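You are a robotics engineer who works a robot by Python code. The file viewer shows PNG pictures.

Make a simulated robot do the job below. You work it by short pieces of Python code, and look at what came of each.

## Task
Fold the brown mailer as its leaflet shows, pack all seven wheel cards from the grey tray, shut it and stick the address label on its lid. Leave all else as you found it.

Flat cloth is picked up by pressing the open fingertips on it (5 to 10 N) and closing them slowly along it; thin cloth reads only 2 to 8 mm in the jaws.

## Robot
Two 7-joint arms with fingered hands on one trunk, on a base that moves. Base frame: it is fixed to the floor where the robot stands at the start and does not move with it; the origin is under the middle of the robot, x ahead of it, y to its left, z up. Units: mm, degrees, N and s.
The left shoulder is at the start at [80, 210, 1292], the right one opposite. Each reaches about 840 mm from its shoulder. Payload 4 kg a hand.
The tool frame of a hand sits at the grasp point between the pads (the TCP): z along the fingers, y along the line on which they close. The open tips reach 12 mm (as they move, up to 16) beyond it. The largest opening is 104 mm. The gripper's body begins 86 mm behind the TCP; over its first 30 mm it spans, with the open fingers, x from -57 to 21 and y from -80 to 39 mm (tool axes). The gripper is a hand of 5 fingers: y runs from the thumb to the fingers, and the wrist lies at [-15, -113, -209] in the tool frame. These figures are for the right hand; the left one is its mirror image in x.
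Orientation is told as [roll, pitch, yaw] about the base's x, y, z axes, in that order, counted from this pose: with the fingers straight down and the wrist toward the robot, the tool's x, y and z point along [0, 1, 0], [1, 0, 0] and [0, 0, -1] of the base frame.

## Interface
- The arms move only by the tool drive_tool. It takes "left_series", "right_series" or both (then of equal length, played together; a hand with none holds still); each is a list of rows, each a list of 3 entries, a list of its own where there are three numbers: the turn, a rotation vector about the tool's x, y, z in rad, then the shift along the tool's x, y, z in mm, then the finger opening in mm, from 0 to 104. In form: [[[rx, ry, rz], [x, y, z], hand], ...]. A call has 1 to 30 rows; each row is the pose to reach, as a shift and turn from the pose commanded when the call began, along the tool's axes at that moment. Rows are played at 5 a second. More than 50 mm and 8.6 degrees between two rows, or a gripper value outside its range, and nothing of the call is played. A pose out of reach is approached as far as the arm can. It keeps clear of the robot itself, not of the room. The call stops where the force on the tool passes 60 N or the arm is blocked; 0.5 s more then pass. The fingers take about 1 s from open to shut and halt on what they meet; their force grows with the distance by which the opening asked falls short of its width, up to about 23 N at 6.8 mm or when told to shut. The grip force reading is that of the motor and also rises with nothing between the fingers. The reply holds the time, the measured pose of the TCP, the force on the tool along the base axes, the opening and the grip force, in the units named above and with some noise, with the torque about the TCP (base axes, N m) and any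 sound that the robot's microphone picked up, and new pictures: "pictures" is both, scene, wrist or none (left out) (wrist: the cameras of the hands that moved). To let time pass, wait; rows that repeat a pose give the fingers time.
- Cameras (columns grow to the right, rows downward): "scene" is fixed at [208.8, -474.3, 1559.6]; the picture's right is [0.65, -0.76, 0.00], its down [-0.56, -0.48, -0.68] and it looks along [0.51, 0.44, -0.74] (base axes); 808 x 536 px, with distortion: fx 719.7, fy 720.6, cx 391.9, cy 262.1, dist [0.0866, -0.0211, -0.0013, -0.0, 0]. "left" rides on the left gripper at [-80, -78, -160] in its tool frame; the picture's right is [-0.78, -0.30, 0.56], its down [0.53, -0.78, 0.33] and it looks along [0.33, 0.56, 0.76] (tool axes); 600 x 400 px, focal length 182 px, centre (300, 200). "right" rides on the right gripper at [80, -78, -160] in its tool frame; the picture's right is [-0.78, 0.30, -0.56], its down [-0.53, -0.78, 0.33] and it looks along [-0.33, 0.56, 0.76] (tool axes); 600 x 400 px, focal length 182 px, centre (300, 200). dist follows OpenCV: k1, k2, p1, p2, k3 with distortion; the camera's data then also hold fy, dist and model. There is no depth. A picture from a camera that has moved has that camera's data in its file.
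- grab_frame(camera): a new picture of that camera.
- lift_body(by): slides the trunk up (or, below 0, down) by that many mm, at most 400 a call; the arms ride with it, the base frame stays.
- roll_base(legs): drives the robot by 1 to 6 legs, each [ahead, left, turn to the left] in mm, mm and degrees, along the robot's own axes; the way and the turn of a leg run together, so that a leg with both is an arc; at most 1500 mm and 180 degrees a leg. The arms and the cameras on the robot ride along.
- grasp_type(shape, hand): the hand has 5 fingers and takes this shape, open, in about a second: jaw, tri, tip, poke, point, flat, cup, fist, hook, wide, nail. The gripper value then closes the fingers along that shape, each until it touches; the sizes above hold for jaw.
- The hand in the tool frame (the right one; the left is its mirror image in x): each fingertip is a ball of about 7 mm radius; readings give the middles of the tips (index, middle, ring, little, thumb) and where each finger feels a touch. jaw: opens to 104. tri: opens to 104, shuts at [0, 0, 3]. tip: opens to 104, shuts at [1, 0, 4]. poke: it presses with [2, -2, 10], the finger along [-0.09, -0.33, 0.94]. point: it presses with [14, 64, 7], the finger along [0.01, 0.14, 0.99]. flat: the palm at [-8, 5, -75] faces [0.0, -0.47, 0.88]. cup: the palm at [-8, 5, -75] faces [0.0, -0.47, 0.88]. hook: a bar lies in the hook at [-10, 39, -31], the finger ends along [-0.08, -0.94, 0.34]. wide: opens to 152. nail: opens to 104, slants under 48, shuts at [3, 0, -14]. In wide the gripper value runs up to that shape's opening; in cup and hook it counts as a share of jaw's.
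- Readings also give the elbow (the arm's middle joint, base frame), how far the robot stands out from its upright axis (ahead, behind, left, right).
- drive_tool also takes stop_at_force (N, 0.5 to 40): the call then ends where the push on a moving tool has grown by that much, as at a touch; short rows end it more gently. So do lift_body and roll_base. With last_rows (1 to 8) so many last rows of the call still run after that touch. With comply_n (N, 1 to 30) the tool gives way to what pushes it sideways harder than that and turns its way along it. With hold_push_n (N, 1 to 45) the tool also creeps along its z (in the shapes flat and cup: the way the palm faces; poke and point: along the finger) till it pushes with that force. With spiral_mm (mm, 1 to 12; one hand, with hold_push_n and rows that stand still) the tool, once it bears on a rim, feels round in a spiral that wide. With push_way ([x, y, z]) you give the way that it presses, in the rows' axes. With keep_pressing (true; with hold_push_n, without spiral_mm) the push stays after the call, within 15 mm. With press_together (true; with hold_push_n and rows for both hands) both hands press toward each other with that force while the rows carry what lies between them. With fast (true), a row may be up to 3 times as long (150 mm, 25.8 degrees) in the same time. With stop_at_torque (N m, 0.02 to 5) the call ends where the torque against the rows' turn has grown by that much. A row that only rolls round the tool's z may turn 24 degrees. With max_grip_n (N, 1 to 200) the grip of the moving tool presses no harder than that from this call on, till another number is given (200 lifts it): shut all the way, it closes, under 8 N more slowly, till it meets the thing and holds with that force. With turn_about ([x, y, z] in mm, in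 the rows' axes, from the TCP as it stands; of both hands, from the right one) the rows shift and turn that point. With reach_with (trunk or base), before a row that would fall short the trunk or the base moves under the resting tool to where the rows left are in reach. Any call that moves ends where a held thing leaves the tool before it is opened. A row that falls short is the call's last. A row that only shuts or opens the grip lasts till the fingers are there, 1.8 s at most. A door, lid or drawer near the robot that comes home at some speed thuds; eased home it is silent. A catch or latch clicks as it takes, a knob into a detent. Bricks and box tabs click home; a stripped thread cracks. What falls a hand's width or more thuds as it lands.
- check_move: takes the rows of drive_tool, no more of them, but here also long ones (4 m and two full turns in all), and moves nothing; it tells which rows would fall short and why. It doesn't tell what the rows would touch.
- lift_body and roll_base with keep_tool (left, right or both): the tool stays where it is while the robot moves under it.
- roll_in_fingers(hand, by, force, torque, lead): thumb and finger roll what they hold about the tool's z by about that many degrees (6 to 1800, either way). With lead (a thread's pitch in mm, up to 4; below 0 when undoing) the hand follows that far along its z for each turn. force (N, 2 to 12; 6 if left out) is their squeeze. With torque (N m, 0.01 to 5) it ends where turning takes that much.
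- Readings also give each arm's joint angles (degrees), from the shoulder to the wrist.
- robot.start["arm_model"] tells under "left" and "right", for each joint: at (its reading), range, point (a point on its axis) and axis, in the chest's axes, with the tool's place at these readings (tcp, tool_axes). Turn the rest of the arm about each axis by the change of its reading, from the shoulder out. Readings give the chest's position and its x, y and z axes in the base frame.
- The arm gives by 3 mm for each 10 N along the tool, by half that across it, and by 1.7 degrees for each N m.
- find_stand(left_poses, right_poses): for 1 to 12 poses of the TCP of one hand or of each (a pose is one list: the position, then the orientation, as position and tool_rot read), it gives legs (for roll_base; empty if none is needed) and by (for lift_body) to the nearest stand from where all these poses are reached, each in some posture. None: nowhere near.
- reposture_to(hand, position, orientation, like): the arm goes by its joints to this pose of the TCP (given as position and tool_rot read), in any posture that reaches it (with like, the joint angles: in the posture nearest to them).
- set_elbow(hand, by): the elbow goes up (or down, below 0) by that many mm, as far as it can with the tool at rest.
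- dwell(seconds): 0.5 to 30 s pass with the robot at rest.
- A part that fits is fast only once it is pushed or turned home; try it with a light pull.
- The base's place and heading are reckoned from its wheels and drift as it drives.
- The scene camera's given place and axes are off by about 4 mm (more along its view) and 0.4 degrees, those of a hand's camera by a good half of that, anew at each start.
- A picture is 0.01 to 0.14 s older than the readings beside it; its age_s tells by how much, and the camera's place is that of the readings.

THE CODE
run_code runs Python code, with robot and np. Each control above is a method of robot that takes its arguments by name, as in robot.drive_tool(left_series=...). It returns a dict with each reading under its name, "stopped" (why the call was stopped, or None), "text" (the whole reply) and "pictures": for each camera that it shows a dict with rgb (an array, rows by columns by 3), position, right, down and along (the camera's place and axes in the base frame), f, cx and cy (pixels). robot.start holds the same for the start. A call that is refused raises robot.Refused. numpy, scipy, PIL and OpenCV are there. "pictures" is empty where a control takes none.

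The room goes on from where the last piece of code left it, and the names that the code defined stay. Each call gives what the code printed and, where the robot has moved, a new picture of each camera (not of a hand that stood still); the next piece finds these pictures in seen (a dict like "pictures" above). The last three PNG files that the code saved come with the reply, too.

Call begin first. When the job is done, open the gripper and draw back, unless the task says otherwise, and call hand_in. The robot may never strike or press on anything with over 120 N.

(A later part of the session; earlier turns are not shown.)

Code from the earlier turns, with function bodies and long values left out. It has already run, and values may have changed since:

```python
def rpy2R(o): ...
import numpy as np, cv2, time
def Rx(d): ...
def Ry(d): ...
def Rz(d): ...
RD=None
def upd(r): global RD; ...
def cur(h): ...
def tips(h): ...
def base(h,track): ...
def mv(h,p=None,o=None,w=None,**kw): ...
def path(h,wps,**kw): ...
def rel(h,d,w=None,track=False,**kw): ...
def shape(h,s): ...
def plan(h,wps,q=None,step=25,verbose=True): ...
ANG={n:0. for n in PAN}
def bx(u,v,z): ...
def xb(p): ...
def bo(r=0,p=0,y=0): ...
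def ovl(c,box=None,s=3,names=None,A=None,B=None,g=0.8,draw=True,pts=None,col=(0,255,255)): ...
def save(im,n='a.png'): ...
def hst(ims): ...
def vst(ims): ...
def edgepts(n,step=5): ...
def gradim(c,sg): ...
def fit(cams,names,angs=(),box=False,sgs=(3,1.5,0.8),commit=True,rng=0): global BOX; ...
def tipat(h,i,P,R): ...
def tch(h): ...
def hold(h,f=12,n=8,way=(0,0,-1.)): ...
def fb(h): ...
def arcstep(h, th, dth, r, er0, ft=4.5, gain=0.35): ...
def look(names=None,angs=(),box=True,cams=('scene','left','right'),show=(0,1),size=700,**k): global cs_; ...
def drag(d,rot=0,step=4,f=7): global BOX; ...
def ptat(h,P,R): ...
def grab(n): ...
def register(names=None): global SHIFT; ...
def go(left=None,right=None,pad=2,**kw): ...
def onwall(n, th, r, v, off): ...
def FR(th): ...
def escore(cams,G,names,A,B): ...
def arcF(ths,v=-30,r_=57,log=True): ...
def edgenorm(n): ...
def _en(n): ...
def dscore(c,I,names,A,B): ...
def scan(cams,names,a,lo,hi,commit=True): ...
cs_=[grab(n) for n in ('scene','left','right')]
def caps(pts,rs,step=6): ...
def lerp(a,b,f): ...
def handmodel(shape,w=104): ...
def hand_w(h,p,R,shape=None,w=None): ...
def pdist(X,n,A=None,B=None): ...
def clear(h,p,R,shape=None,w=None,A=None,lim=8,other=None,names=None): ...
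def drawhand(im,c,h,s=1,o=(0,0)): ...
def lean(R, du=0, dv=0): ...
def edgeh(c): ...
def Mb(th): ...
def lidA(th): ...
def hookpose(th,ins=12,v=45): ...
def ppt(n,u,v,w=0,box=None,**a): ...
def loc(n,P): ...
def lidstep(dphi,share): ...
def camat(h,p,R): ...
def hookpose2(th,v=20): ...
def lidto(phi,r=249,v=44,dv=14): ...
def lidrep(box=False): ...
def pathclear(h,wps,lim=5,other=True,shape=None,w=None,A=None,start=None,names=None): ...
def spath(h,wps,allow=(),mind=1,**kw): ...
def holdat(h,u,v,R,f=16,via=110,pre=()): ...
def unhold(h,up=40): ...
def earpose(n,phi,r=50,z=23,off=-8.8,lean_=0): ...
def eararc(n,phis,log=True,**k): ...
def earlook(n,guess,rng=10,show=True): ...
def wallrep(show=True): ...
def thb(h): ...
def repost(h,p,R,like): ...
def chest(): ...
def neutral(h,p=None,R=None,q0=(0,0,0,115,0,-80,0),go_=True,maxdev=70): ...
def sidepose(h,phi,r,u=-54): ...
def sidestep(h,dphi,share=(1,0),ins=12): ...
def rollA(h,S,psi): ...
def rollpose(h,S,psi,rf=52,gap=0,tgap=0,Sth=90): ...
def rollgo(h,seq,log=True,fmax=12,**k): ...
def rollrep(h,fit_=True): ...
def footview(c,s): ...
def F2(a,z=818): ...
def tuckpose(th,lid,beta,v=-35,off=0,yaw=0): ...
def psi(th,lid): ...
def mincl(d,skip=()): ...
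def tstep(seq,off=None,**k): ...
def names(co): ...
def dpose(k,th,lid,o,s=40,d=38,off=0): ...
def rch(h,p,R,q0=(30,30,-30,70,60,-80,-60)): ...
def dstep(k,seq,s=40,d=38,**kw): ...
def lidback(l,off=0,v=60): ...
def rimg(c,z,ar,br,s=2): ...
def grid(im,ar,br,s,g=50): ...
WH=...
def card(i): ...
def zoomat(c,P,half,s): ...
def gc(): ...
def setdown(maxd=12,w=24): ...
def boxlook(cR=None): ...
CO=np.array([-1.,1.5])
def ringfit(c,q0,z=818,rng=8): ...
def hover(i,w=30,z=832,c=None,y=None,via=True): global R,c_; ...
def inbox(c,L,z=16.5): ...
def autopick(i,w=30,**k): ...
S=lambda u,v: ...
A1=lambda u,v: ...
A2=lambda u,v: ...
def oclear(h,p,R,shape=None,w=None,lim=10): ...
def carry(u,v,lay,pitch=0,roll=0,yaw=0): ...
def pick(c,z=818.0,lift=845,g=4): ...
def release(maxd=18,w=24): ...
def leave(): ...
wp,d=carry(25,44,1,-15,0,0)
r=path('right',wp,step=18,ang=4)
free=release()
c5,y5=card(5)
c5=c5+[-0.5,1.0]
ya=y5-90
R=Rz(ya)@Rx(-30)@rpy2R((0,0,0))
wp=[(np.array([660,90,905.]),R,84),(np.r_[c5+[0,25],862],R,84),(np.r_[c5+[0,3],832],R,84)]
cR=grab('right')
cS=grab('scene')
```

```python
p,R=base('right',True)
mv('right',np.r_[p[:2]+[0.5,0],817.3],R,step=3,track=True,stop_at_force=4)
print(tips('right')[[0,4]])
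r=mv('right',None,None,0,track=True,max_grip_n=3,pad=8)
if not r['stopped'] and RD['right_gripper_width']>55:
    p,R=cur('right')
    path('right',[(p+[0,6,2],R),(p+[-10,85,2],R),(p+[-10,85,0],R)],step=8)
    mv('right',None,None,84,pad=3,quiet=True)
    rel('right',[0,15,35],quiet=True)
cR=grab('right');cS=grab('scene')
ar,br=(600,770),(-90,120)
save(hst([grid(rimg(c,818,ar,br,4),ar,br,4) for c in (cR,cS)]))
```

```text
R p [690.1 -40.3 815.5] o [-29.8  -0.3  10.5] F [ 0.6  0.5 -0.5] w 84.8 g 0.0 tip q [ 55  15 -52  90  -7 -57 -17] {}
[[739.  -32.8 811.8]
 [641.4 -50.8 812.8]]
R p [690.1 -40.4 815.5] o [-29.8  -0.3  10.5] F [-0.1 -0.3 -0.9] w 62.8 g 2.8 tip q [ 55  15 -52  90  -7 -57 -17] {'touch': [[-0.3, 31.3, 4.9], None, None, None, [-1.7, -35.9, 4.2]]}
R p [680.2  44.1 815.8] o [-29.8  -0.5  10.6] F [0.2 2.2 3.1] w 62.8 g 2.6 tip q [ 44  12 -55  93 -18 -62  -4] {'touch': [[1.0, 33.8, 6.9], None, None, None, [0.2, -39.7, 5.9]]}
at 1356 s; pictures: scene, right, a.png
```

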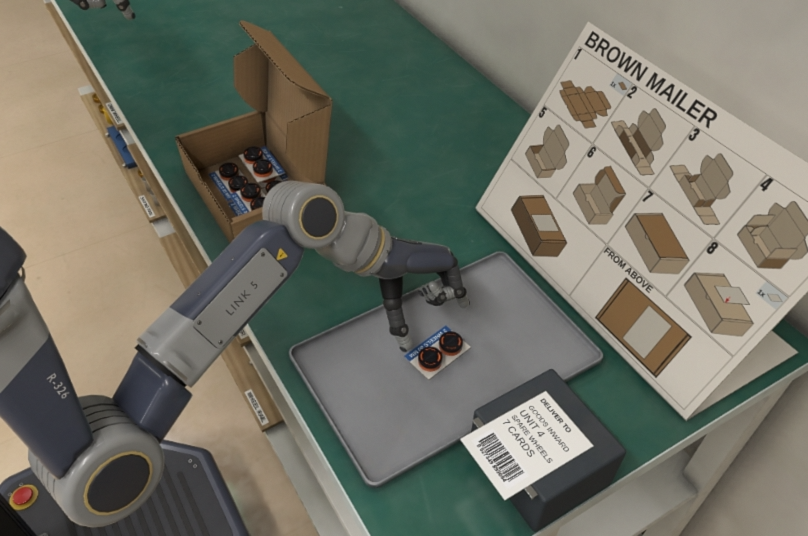

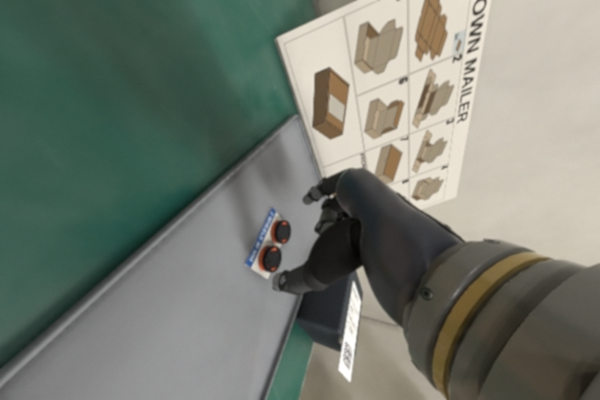

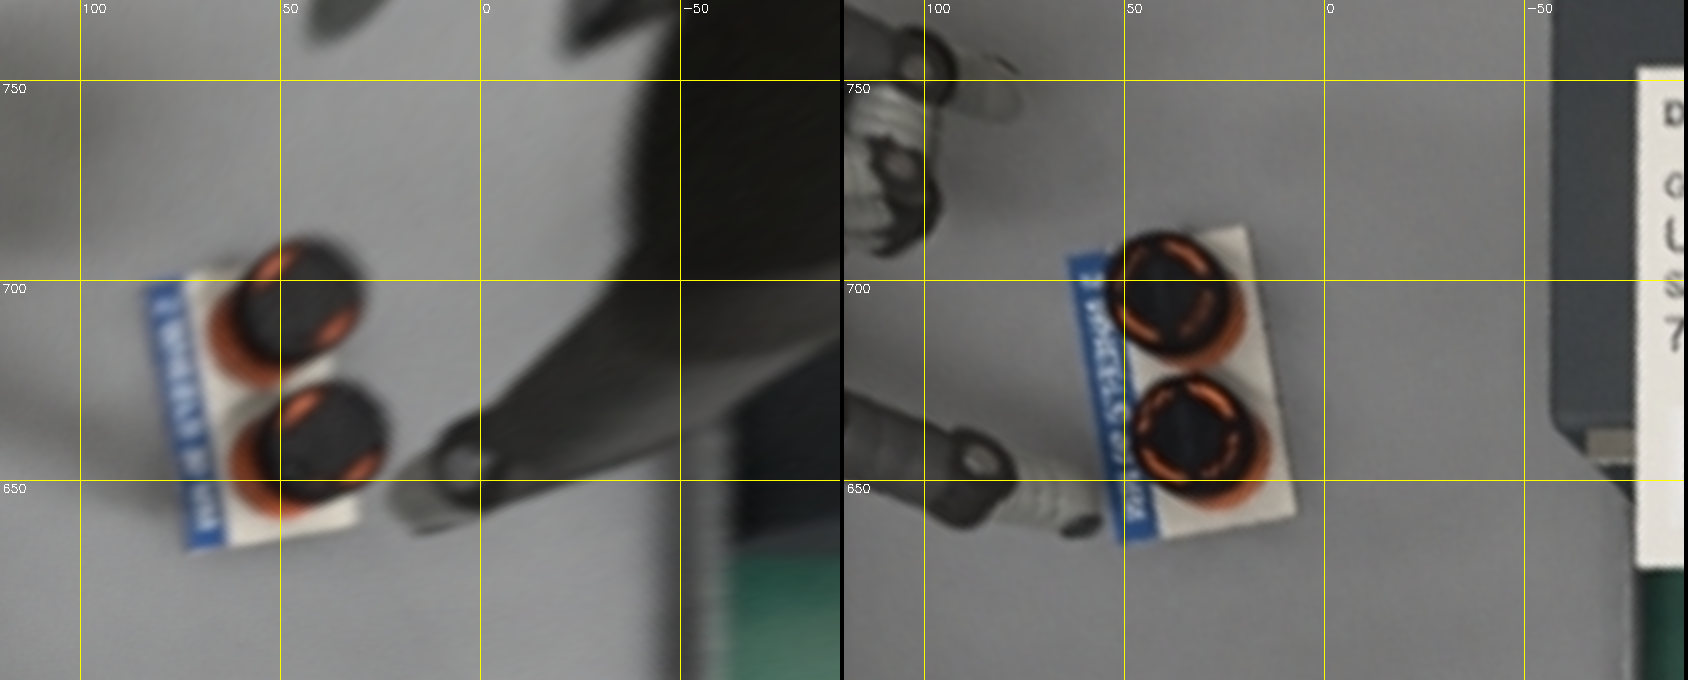

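```python
WH[5]=((697.2,40.8),(661.4,34.4))
mv('right',np.array([680,50,890.]),rpy2R((0,0,-20)),30,quiet=True)
ok=autopick(5,y=card(5)[1]-180);print(ok)
```

```text
R p [677.8  40.8 834.1] o [ -0.1  -0.1 -79.8] F [0.3 0.3 0.4] w 31.0 g 0.0 tip q [  12   29  -30   77  -24 -105   88] {}
wheel (697.2, 40.8) offset [0.3 2.3] 0.66
wheel (661.4, 34.4) offset [1.  2.3] 0.48
at [677.8  39.7 820.5] [-0.2  0.3 -0.3] [[681.8, 18.1, 816.0], [674.4, 62.1, 817.5]] err [-0.6 -1.3]
R p [677.4  41.5 844.1] o [ -0.1  -0.1 -79.8] F [-0.3  0.2 -0.3] w 6.0 g 4.5 tip q [  12   30  -29   78  -24 -106   88] {'touch': [[1.4, 4.8, 3.9], None, None, None, [-0.7, -10.2, 3.3]]}
True
at 1369 s; pictures: scene, right, a.png
```

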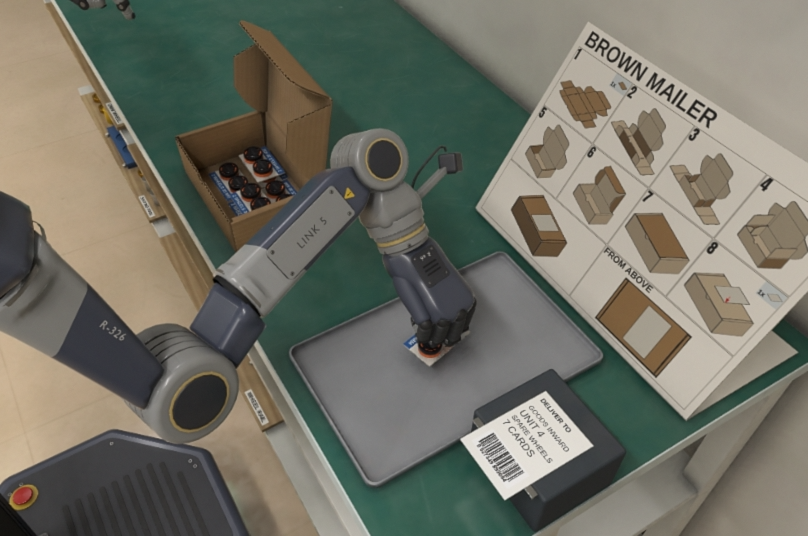

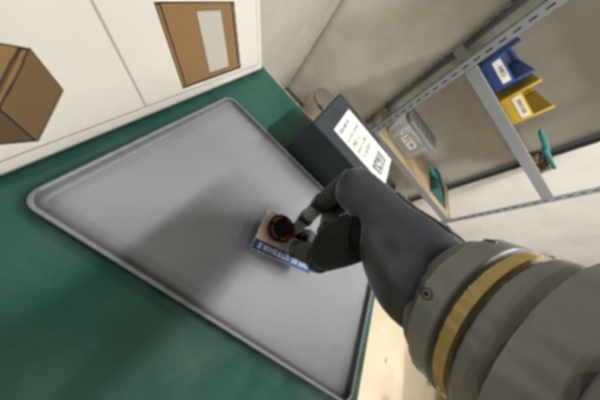

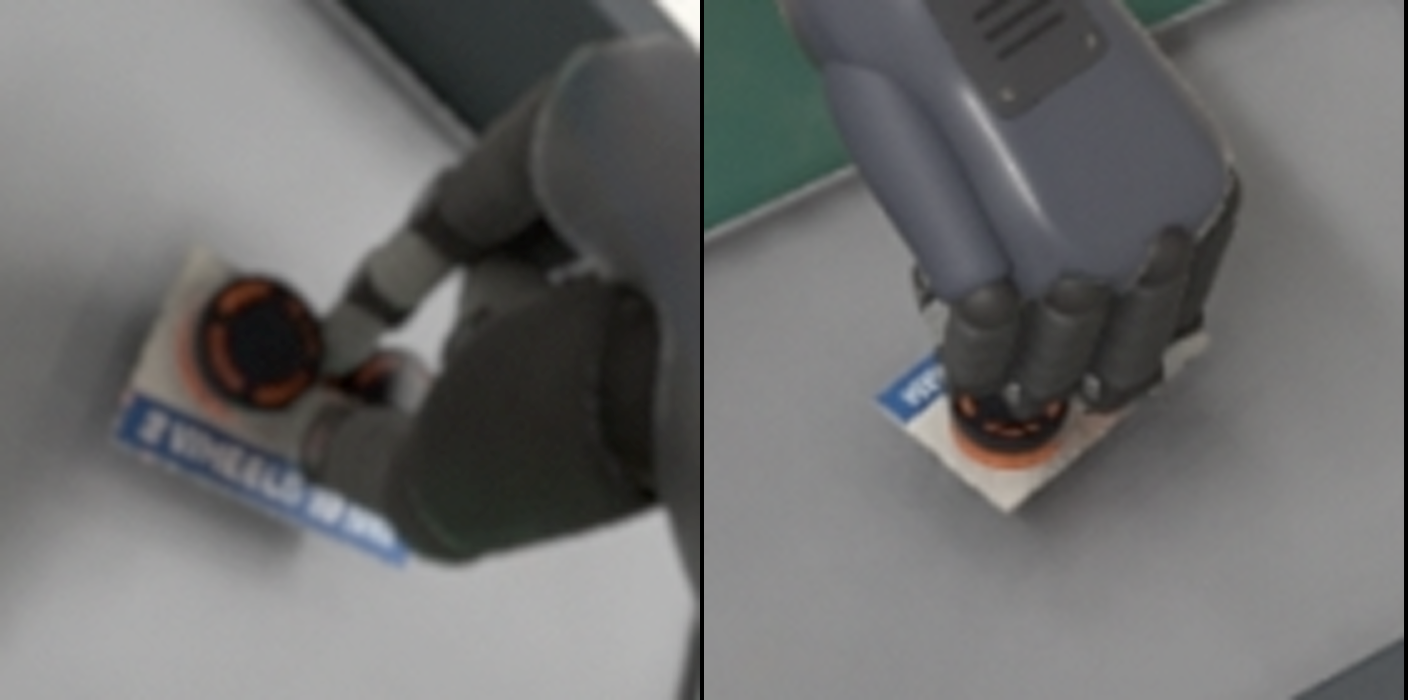

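```python
w0=RD['right_gripper_width']
mv('right',np.array([660,50,845.]),rpy2R((0,0,0)),ang=5,pad=4)
assert abs(RD['right_gripper_width']-w0)<1.5 and RD['right_finger_force']>2
wp,d=carry(-14,45,1,0,0,0)
assert mincl(d)>1 and plan('right',wp,verbose=False)
r=path('right',wp,step=18,ang=4)
assert not r['stopped']
free=release();print('free',free)
cR=leave() if free else grab('right')
cS,cL=boxlook(cR)
inbox(cR,[(28,62),(-15,64),(-15,28)],29.5)
```

```text
R p [661.   51.  844.6] o [-0.1 -0.1 -0.2] F [ 0.6 -0.3 -0.3] w 7.2 g 4.4 tip q [ 37  12 -31 100  10 -73  -4] {'touch': [[1.1, 5.8, 4.3], None, None, None, [-0.1, -9.7, 3.0]]}
clear {} end {}
R p [588.7 480.1 843.6] o [ 0.1  0.4 -0.2] F [ 0.3  0.2 -0.2] w 4.6 g 3.7 tip q [-31  41 -48  69  -6 -88  73] {'touch': [[1.0, 5.1, 4.4], None, None, None, [-0.2, -9.3, 2.5]]}
  >> stopped in row 7 (right hand): the force on the tool changed by as much as was asked; the commanded pose now l
down at [-11.3  42.8  33.7] [-0.7  0.2  0. ] 5.3
R p [590.3 478.6 847.5] o [ 0.1  0.4 -0.3] F [-0.3  0.4 -0.5] w 23.1 g 0.0 tip q [-30  41 -47  70  -6 -88  73] {}
free True
out {}
(28, 62) -> [26.3 64.3] 0.59
(-15, 64) -> [-17.   62.6] 0.67
(-15, 28) -> [-15.7  27. ] 0.61
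at 1391 s; pictures: scene, right, a.png
```

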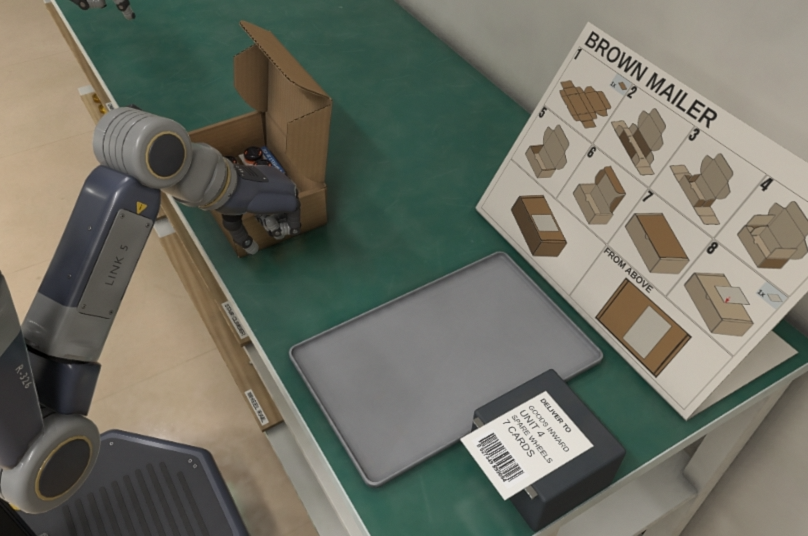

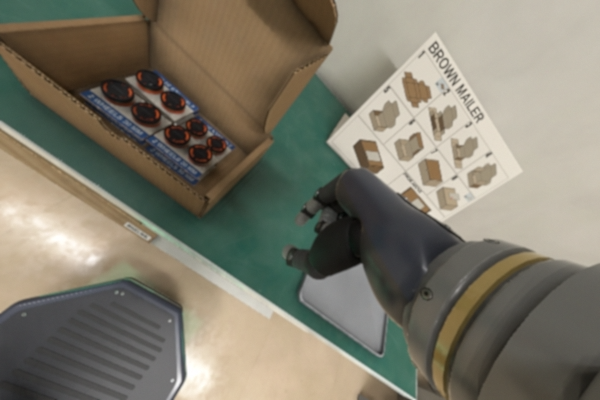

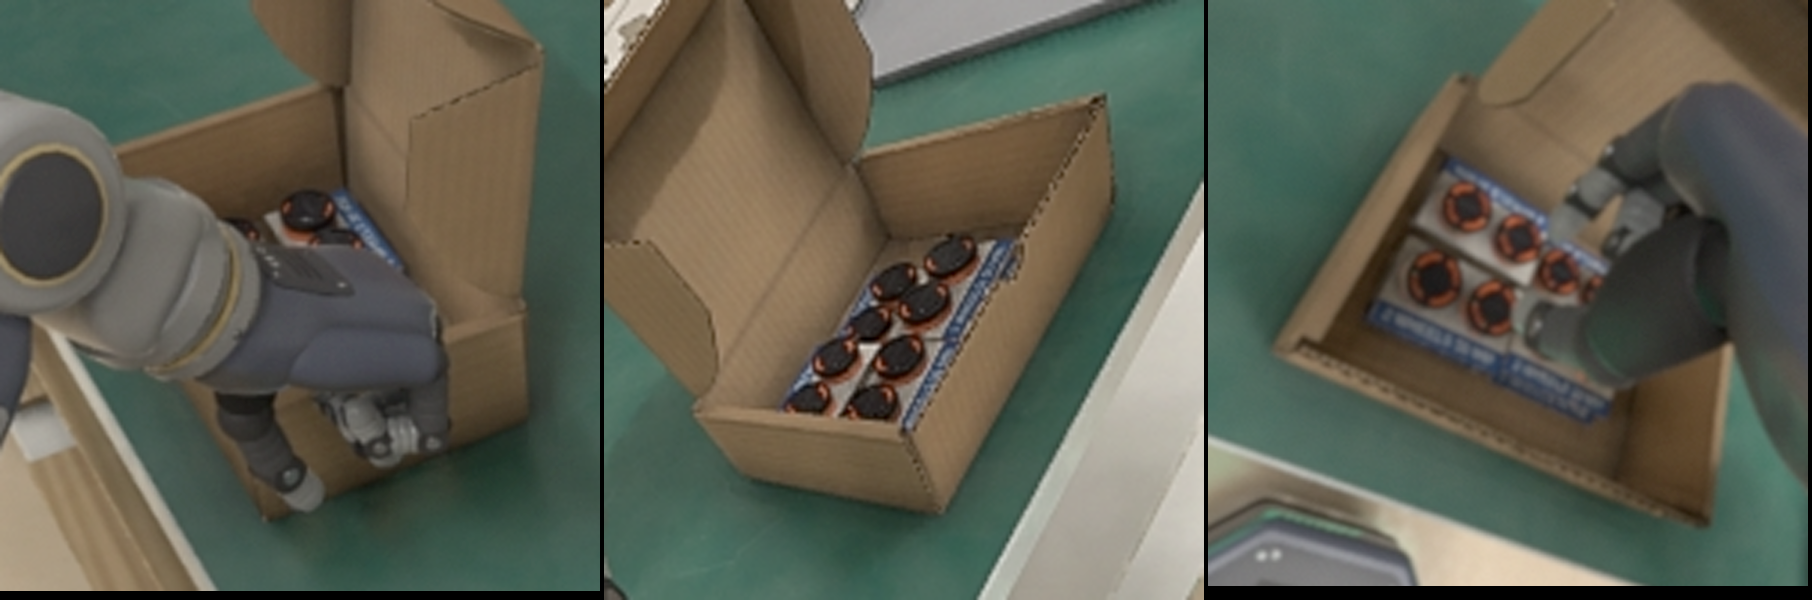

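```python
mv('right',None,None,104,max_grip_n=200,quiet=True)
shape('right','jaw')
RL=rpy2R((0,-20,-20));RR=rpy2R((0,-20,20))
wl=[(bx(-60,150,150),RL)];wr=[(bx(-70,-150,150),RR)]
print(pathclear('left',wl),pathclear('right',wr),plan('left',wl),plan('right',wr))
go(left=wl,right=wr,quiet=True)
look(['lid','T','Dr','Dl','F','Bl','Br'],('lid','Dl','Dr','T'),True,show=(0,1,2),size=640,sgs=(1.5,.8))
for a_ in ('Dl','Dr','T'): scan(cs_,[a_],a_,ANG[a_]-12,ANG[a_]+12,commit=False)
print(cs_[1]['position'],cs_[2]['position'])
```

```text
plan [541. 587. 950.] q [ 84.  -4. -37. 125.  49. -92. -52.] err 0.1 0.1 elbow [220. 478. 930.] wrist [ 379.  662. 1108.]
  plan [528. 287. 950.] q [ 12. -16. -47. 131. -21. -63.   8.] err 0.2 0.2 elbow [141.  97. 945.] wrist [ 366.  212. 1108.]
{} {} True True
fit {'lid': -11.1, 'Dl': 101.0, 'Dr': 94.4, 'T': 66.5} BOX [596.3 437.4  -0.5] score 0.65
scan Dl 99.0 [(101.0, -0.006), (99.0, 0.067), (89.0, -0.053)]
scan Dr 100.4 [(89.6, 0.033), (101.6, -0.011), (100.0, 0.041)]
scan T 72.5 [(72.5, -0.012), (69.7, -0.001), (54.5, -0.003)]
[ 396.1  558.  1071.5] [ 377.4  324.  1076.8]
at 1402 s; pictures: scene, right, left, a.png
```

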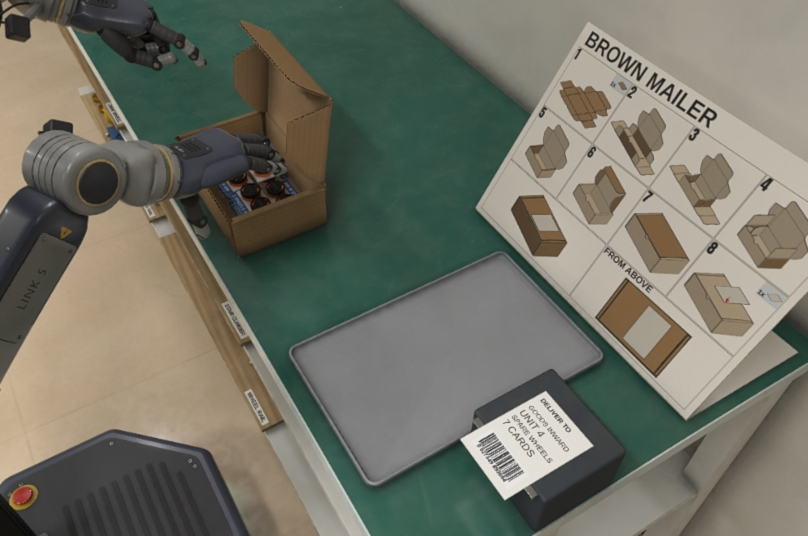

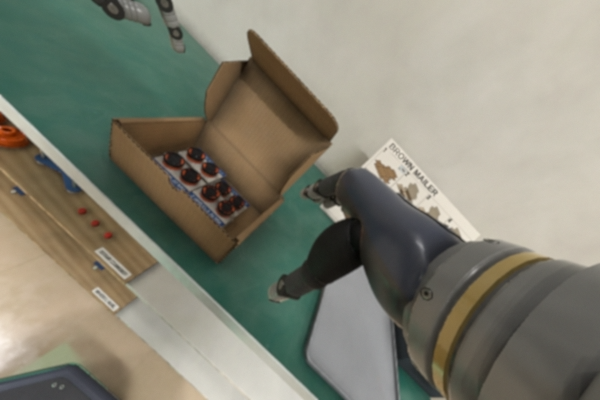

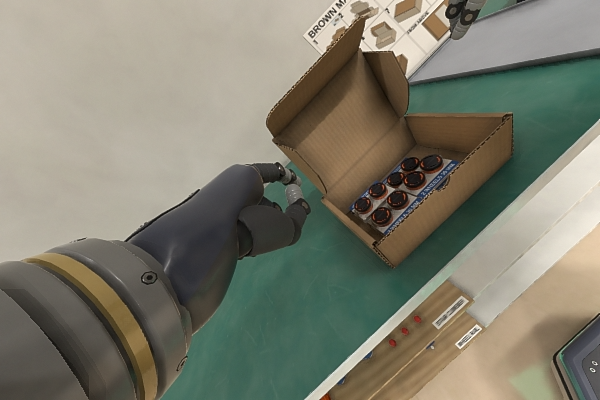

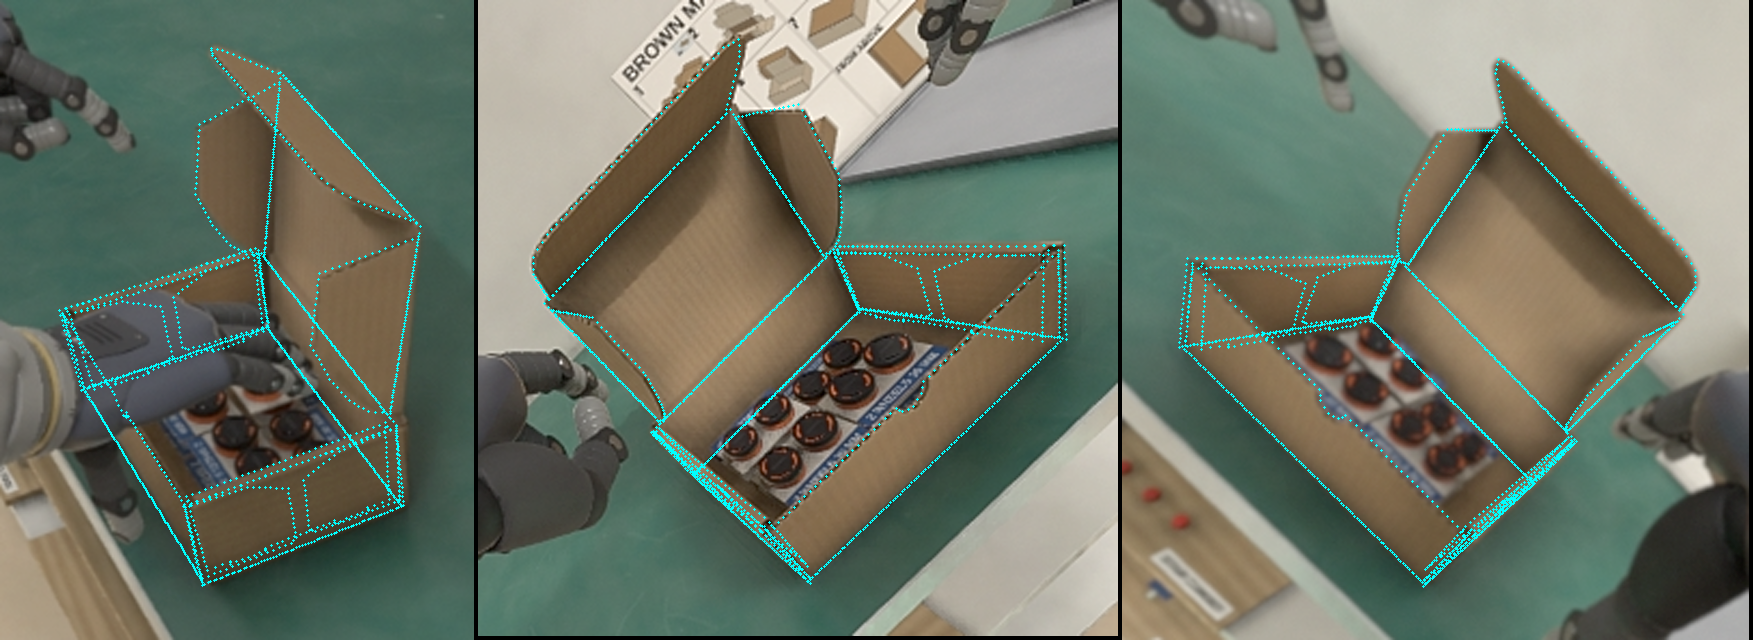

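```python
BOX=np.array([598.0,437.0,-0.5]);ANG.update(Dl=100,Dr=96,lid=-10.5,T=66.5)
shape('right','point')
RA=bo(0,5,35)
PA=ptat('right',bx(-9,-15,36.5),RA)
print(clear('right',PA,RA,'point'))
def fpose(th,off=0,o=(0,-50,-25)):
    P=ppt('Dl',137.7+80,96.7+48,8.6+off,Dl=th);R=bo(*o);return ptat('left',P,R),R
for o in [(0,-50,-25),(0,-50,0),(0,-40,10),(0,-55,15),(0,-30,0),(0,-20,-20)]:
    print(o,[clear('left',*fpose(th,0,o),A={'Dl':th},other=(PA,RA,'point',0)) for th in (100,80)],rch('left',*fpose(100,0,o),RD['left_joint angles']))
```

```text
{'thumb-F': 1}
(0, -50, -25) [{'index-Dl': -8}, {'index-Dl': -3}] (array([ 84, -13, -36, 100,  79, -75, -90]), 0.1)
(0, -50, 0) [{'index-Dl': -2}, {'index-Dl': 0}] (array([  81,  -40,  -30,  112,   77,  -53, -105]), 0.2)
(0, -40, 10) [{'index-Dl': 0, 'cam/cam': -14}, {'index-Dl': 0, 'cam/cam': -2}] (array([ 71, -47, -36, 121,  55, -31, -86]), 0.1)
(0, -55, 15) [{'index-Dl': 0}, {'index-Dl': 0}] (array([  79,  -51,  -32,  106,  103,  -40, -137]), 0.1)
(0, -30, 0) [{'index-Dl': -2}, {'index-Dl': 0}] (array([ 76, -35, -41, 126,  31, -54, -60]), 0.1)
(0, -20, -20) [{'index-Dl': -6}, {'index-Dl': -1}] (array([ 75,  -2, -44, 121,  41, -80, -44]), 0.0)
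at 1405 s; pictures: scene, right
```

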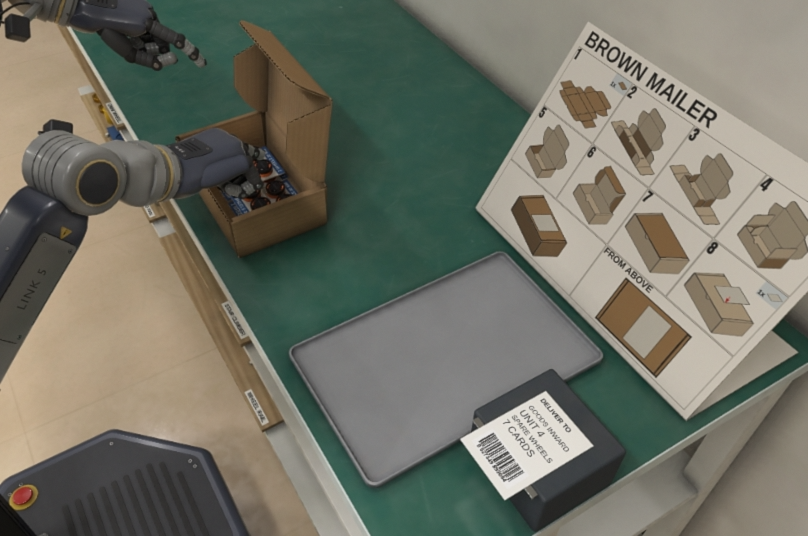

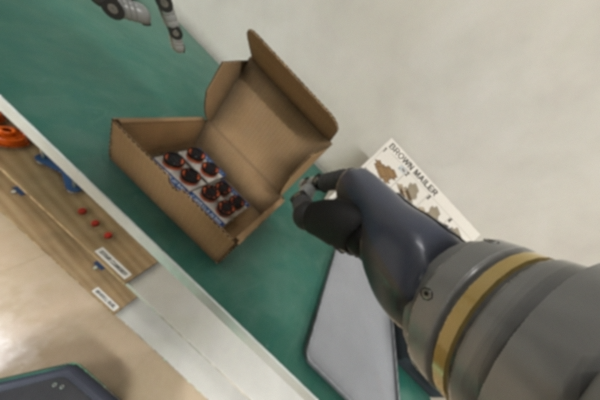

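```python
RA=bo(0,0,55)
spath('right',[(ptat('right',bx(-20,-105,110),RA),RA),(ptat('right',bx(-20,-105,86),RA),RA)],quiet=True)
rel('right',[0,0,-12],step=2,stop_at_force=2,quiet=True)
hold('right',8,n=8);print(tch('right'))
o=(0,-28,-12)
def fp(th,off): return fpose(th,off,o)
p0,R0_=fp(100,12)
w0=[(p0+[-60,0,5],R0_),(p0,R0_)]
print([clear('left',*fp(th,3),A={'Dl':th},other=True) for th in (100,78)])
spath('left',w0,quiet=True)
for th in (100,90,80):
    mv('left',*fp(th,2),step=4,track=True,quiet=True,stop_at_force=6);print(th,fb('left'),tch('left'),fb('right'))
ANG['Dl']=80
look(['lid','T','Dr','Dl','F'],('lid','Dl'),True,show=(0,2),size=640,rng=6)
mv('left',p0,R0_,step=5,quiet=True);mv('left',p0+[-60,20,5],R0_,quiet=True)
ANG['Dl']=91
look(['lid','T','Dr','Dl','F'],('lid','Dl','Dr'),True,show=(0,1,2),size=640,rng=6)
```

```text
>> stopped in row 5 (right hand): the force on the tool changed by as much as was asked; the commanded pose now l
  >> heard: click, click
R p [555.  273.7 874.8] o [ 0.  -1.5 54.6] F [-0.8 -0.1  7.9] w 96.1 g 0.1 point q [ 20   7 -38 111  25 -83 -30] {'touch': [[15.0, 63.9, 4.2], None, None, None, None]}
{0: [-17.3, -102.6, 72.3]}
[{'index-Dl': -2}, {'index-Dl': 3}]
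  >> heard: click, click, click, click, click, click
100 [-0.1 -0.  -0.2] {} [-0.2 -0.4  9.1]
90 [-0.2  0.2  0.2] {} [-0.1  1.   8.1]
80 [-0.5 -0.4 -0.2] {0: [30.6, 105.0, 174.1]} [-0.4 -1.   8.7]
fit {'lid': -9.8, 'Dl': 85.4} BOX [596.9 437.9  -0.5] score 0.64
fit {'lid': -9.5, 'Dl': 88.4, 'Dr': 94.3} BOX [597.4 436.7  -0.5] score 0.67
at 1420 s; pictures: scene, right, left, a.png
```

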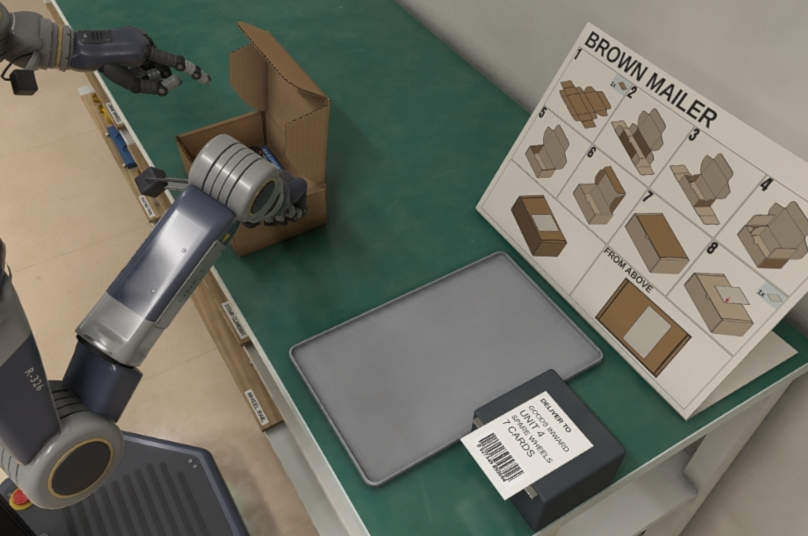

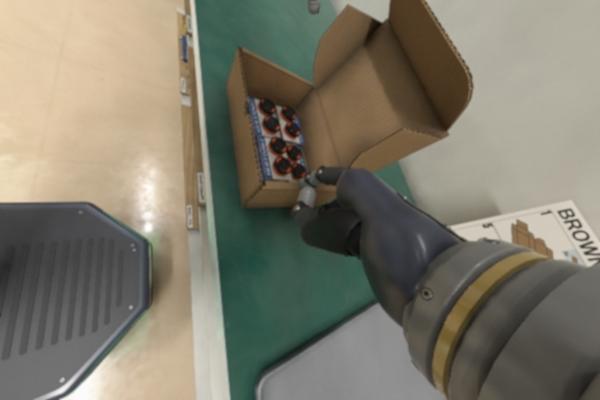

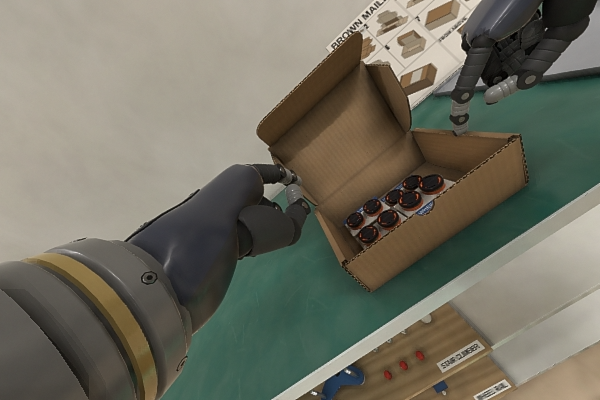

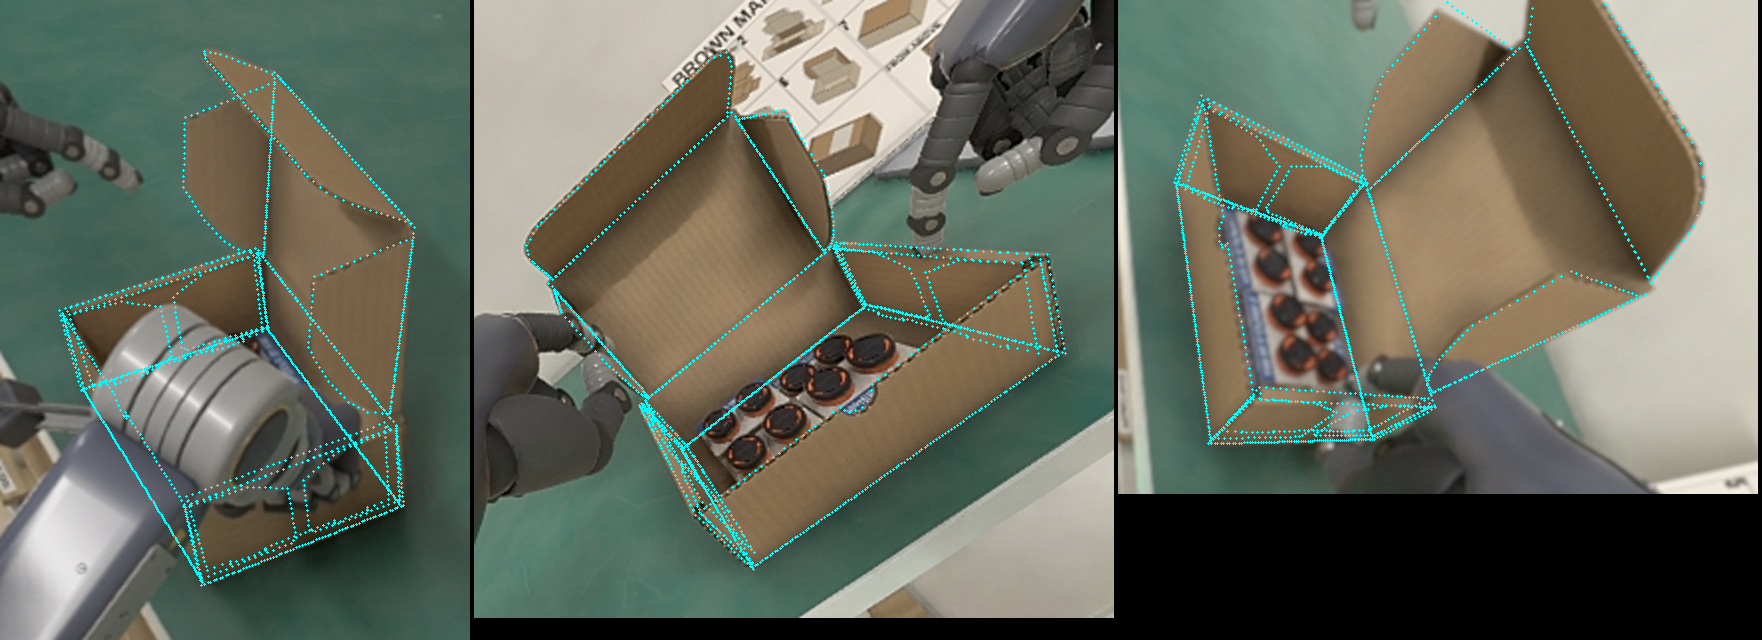

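```python
def lis(tag,s=1.5):
    r=upd(robot.dwell(seconds=s));h=[l for l in r['text'].split('\n') if 'heard' in l]
    print(tag,'t',RD.get('time'),'F',fb('right'),fb('left'),'tip',xb(tips('right')[0]),tch('right'),h)
lis('8N',2)
hold('right',15,n=8);lis('15N',2)
hold('right',4,n=8);lis('4N',2)
cL=grab('left')
save(ovl(cL,(380,90,560,230),8,draw=False),'a.png')
unhold('right',15);lis('0N',2)
cL=grab('left')
save(ovl(cL,(380,90,560,230),8,draw=False),'b.png')
```

```text
8N t 1421.7 F [-0.7  0.6  8.1] [-1.2  0.1 -0.6] tip [ -15.9 -104.6   77.5] {0: [-16.6, -104.6, 72.1]} []
R p [555.3 272.6 872.7] o [-0.1 -2.6 54.8] F [-0.  -1.8 15.7] w 0.2 g 0.0 point q [ 20   6 -38 111  26 -82 -32] {'touch': [[14.0, 64.4, 4.0], None, None, None, None]}
15N t 1425.6 F [-0.7 -1.  15.3] [-1.  -0.1 -0.3] tip [ -15.6 -104.4   76.2] {0: [-16.1, -105.2, 72.4]} []
R p [555.3 273.5 877.4] o [-0.2 -0.9 54.8] F [0.8 0.4 4.4] w 96.2 g 0.1 point q [ 19   8 -38 111  25 -84 -30] {'touch': [[12.9, 63.8, 5.2], None, None, None, None]}
4N t 1429.4 F [ 0.2 -0.7  4.7] [-0.3 -0.5  0.3] tip [ -16.4 -106.7   76.9] {0: [-15.9, -105.1, 71.3]} []
0N t 1434.2 F [-0.1 -0.   0.3] [0.5 0.4 1.1] tip [ -18.2 -103.7   92.8] {} []
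at 1434 s; pictures: scene, right, a.png, b.png
```

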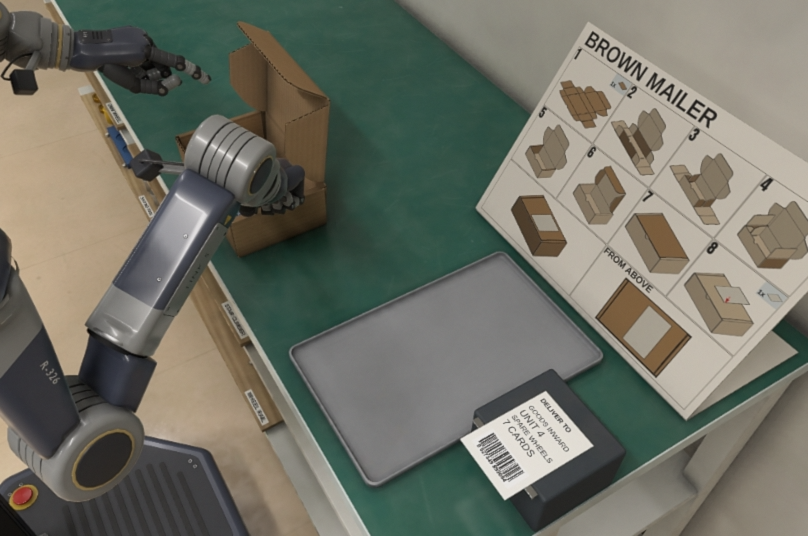

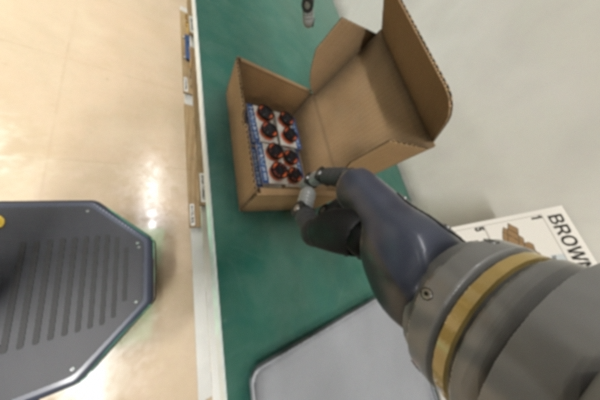

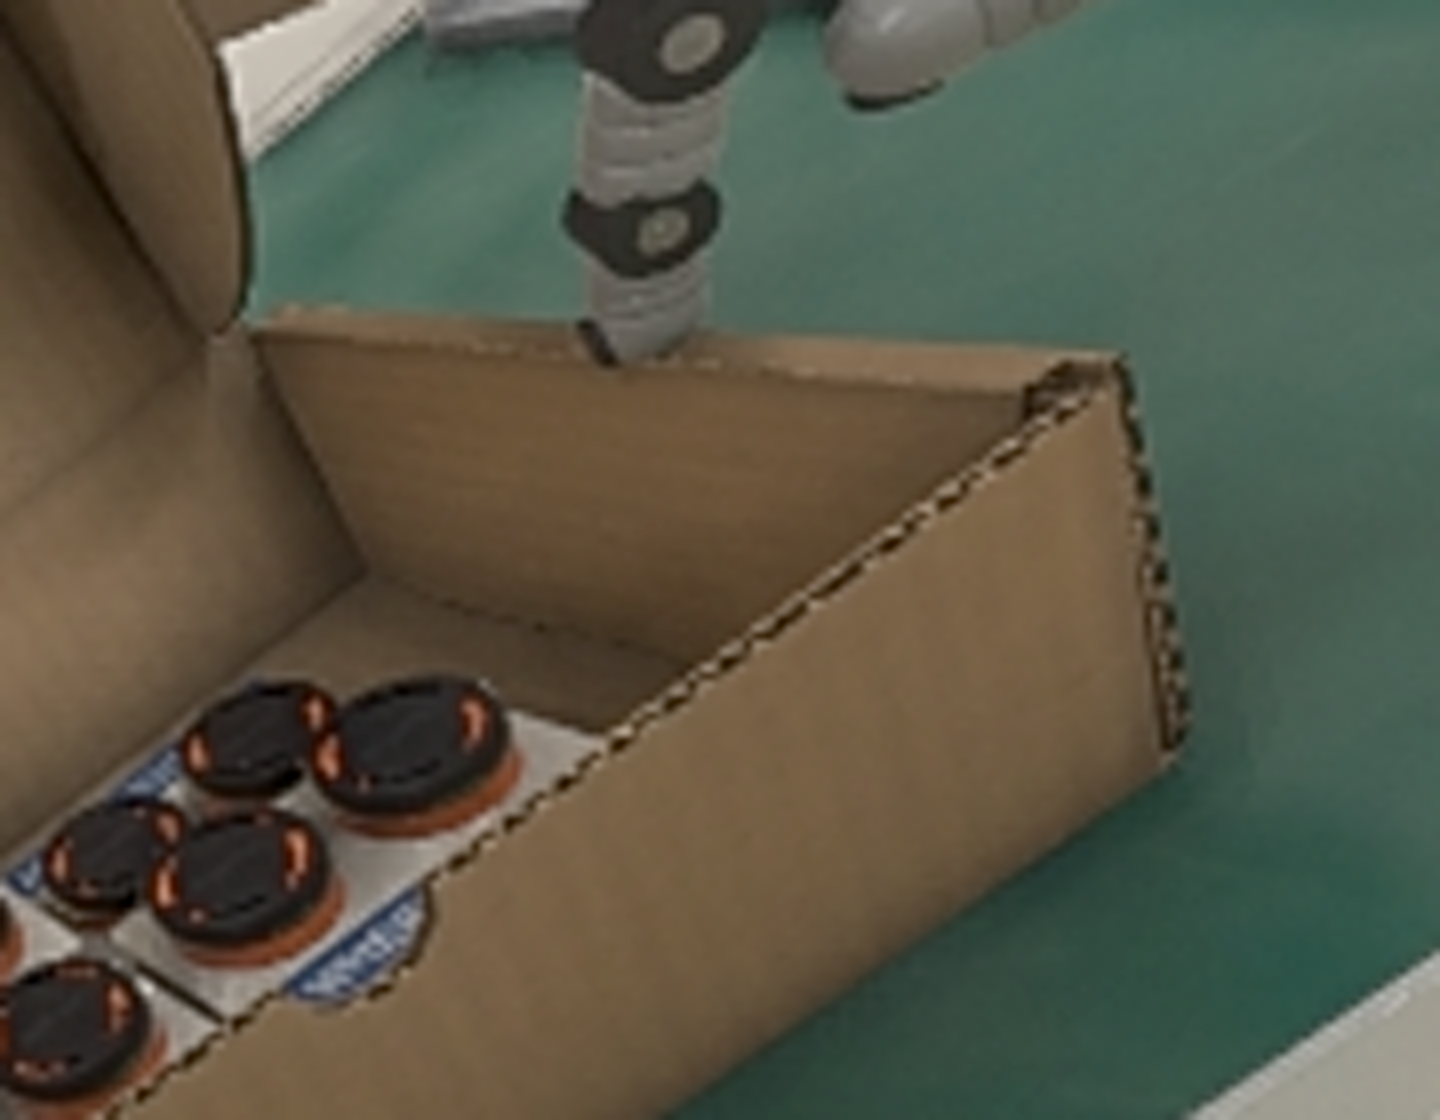

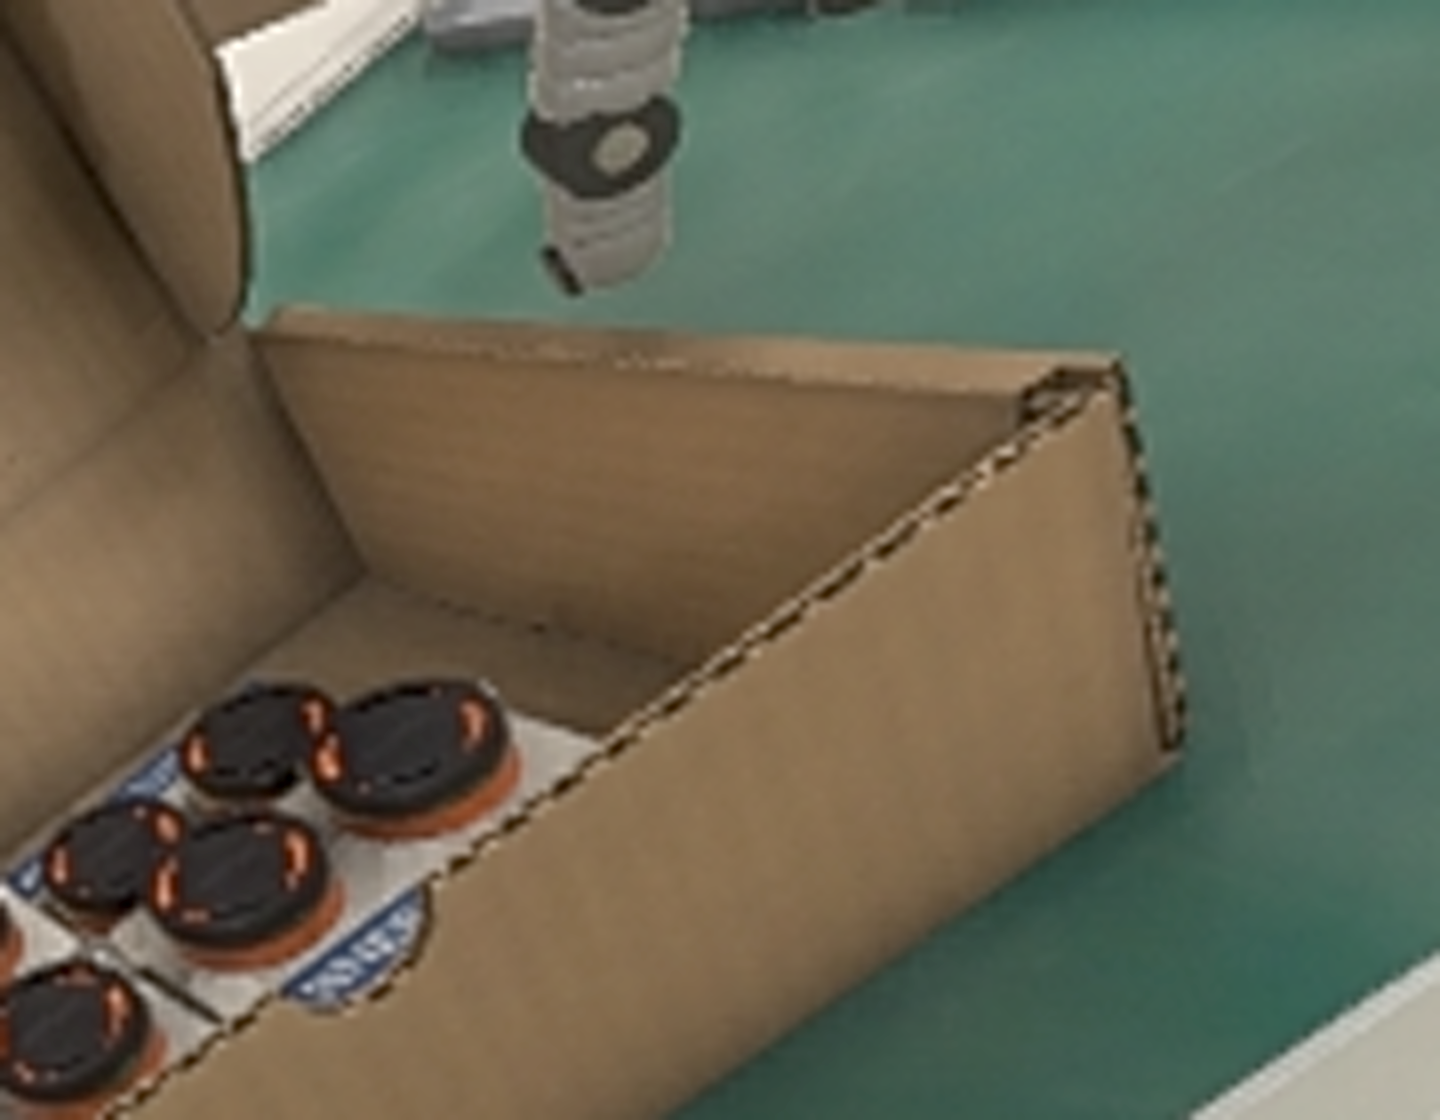

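```python
def wallpress(h,u,f=12):
    sg=1 if h=='left' else -1;R=bo(0,0,-55*sg)
    spath(h,[(ptat(h,bx(u,105*sg,100),R),R),(ptat(h,bx(u,105*sg,85),R),R)],quiet=True)
    rel(h,[0,0,-12],step=2,stop_at_force=2,quiet=True)
    hold(h,f,n=10);print(h,u,tch(h));lis('loaded',1.5)
    unhold(h,15);lis('free',1)
wallpress('right',-20,9)
wallpress('right',-50,12)
p,R=cur('right');mv('right',p+[-20,-50,30],quiet=True)
wallpress('left',-20,9)
wallpress('left',-50,12)
look(['lid','T','Dr','Dl','F'],('lid','Dl','Dr'),True,show=(0,1,2),size=640,sgs=(1.5,.8))
```

```text
>> stopped in row 6 (right hand): the force on the tool changed by as much as was asked; the commanded pose now l
R p [550.8 274.  873.3] o [-0.1 -1.6 54.4] F [ 0.8 -2.  11. ] w 0.0 g 0.1 point q [ 19   6 -38 112  24 -83 -30] {'touch': [[14.1, 64.5, 4.0], None, None, None, None]}
right -20 {0: [-19.6, -102.2, 71.1]}
loaded t 1440.8 F [ 0.5 -0.6 10. ] [ 0.1 -0.3  0.8] tip [ -20.5 -103.4   75.2] {0: [-20.5, -103.0, 71.3]} []
free t 1443.8 F [-0.1  0.7 -0.1] [1.3 0.3 0.6] tip [ -21.1 -104.4   89.2] {} []
  >> stopped in row 6 (right hand): the force on the tool changed by as much as was asked; the commanded pose now l
R p [522.7 270.9 874.7] o [-0.1 -1.6 54.3] F [-0.7 -3.1 10.8] w 0.1 g 0.1 point q [ 19  -1 -37 117  21 -84 -33] {'touch': [[12.5, 69.2, 4.3], None, None, None, None]}
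right -50 {0: [-43.5, -102.6, 72.3]}
loaded t 1450.6 F [-0.2 -1.2 12.3] [0.7 0.6 0. ] tip [ -48.1 -107.    77.3] {0: [-45.5, -102.2, 72.1]} []
free t 1453.8 F [ 0.4  0.4 -0.3] [ 0.1 -0.5  0.4] tip [ -51.2 -107.1   86.9] {} []
  >> stopped in row 7 (left hand): the force on the tool changed by as much as was asked; the commanded pose now li
L p [553.8 601.6 874.2] o [  0.1  -1.2 -55.4] F [ 0.8 -0.5  6.9] w 95.8 g 0.1 point q [  71   20  -43  100   54 -102  -67] {'touch': [[-10.7, 68.8, 4.0], None, None, None, None]}
left -20 {0: [-14.2, 102.0, 71.6]}
loaded t 1463.1 F [0.2 0.2 0.4] [-0.2 -0.2  9.5] tip [ -72.9 -156.6  116. ] {} []
free t 1466.1 F [-0.3  0.6  0.1] [0.2 0.2 0.6] tip [ -72.6 -156.3  116. ] {} []
  >> stopped in row 6 (left hand): the force on the tool changed by as much as was asked; the commanded pose now li
L p [522.9 602.5 873.1] o [  0.   -1.8 -55.3] F [-1.3  0.1 11.1] w 0.4 g 0.0 point q [  76   15  -42  104   52 -107  -72] {'touch': [[-14.0, 67.9, 4.1], None, None, None, None]}
left -50 {0: [-48.2, 101.4, 71.1]}
loaded t 1472.9 F [ 0.6 -0.4  0.4] [ 0.6 -1.  11.6] tip [ -73.  -156.9  116.1] {} []
free t 1476.0 F [-0.1 -0.9  0.5] [ 0.8  0.2 -0.5] tip [ -72.6 -156.3  116. ] {} []
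fit {'lid': -8.8, 'Dl': 89.4, 'Dr': 93.9} BOX [599.3 437.2  -0.6] score 0.68
at 1476 s; pictures: scene, right, left, a.png
```

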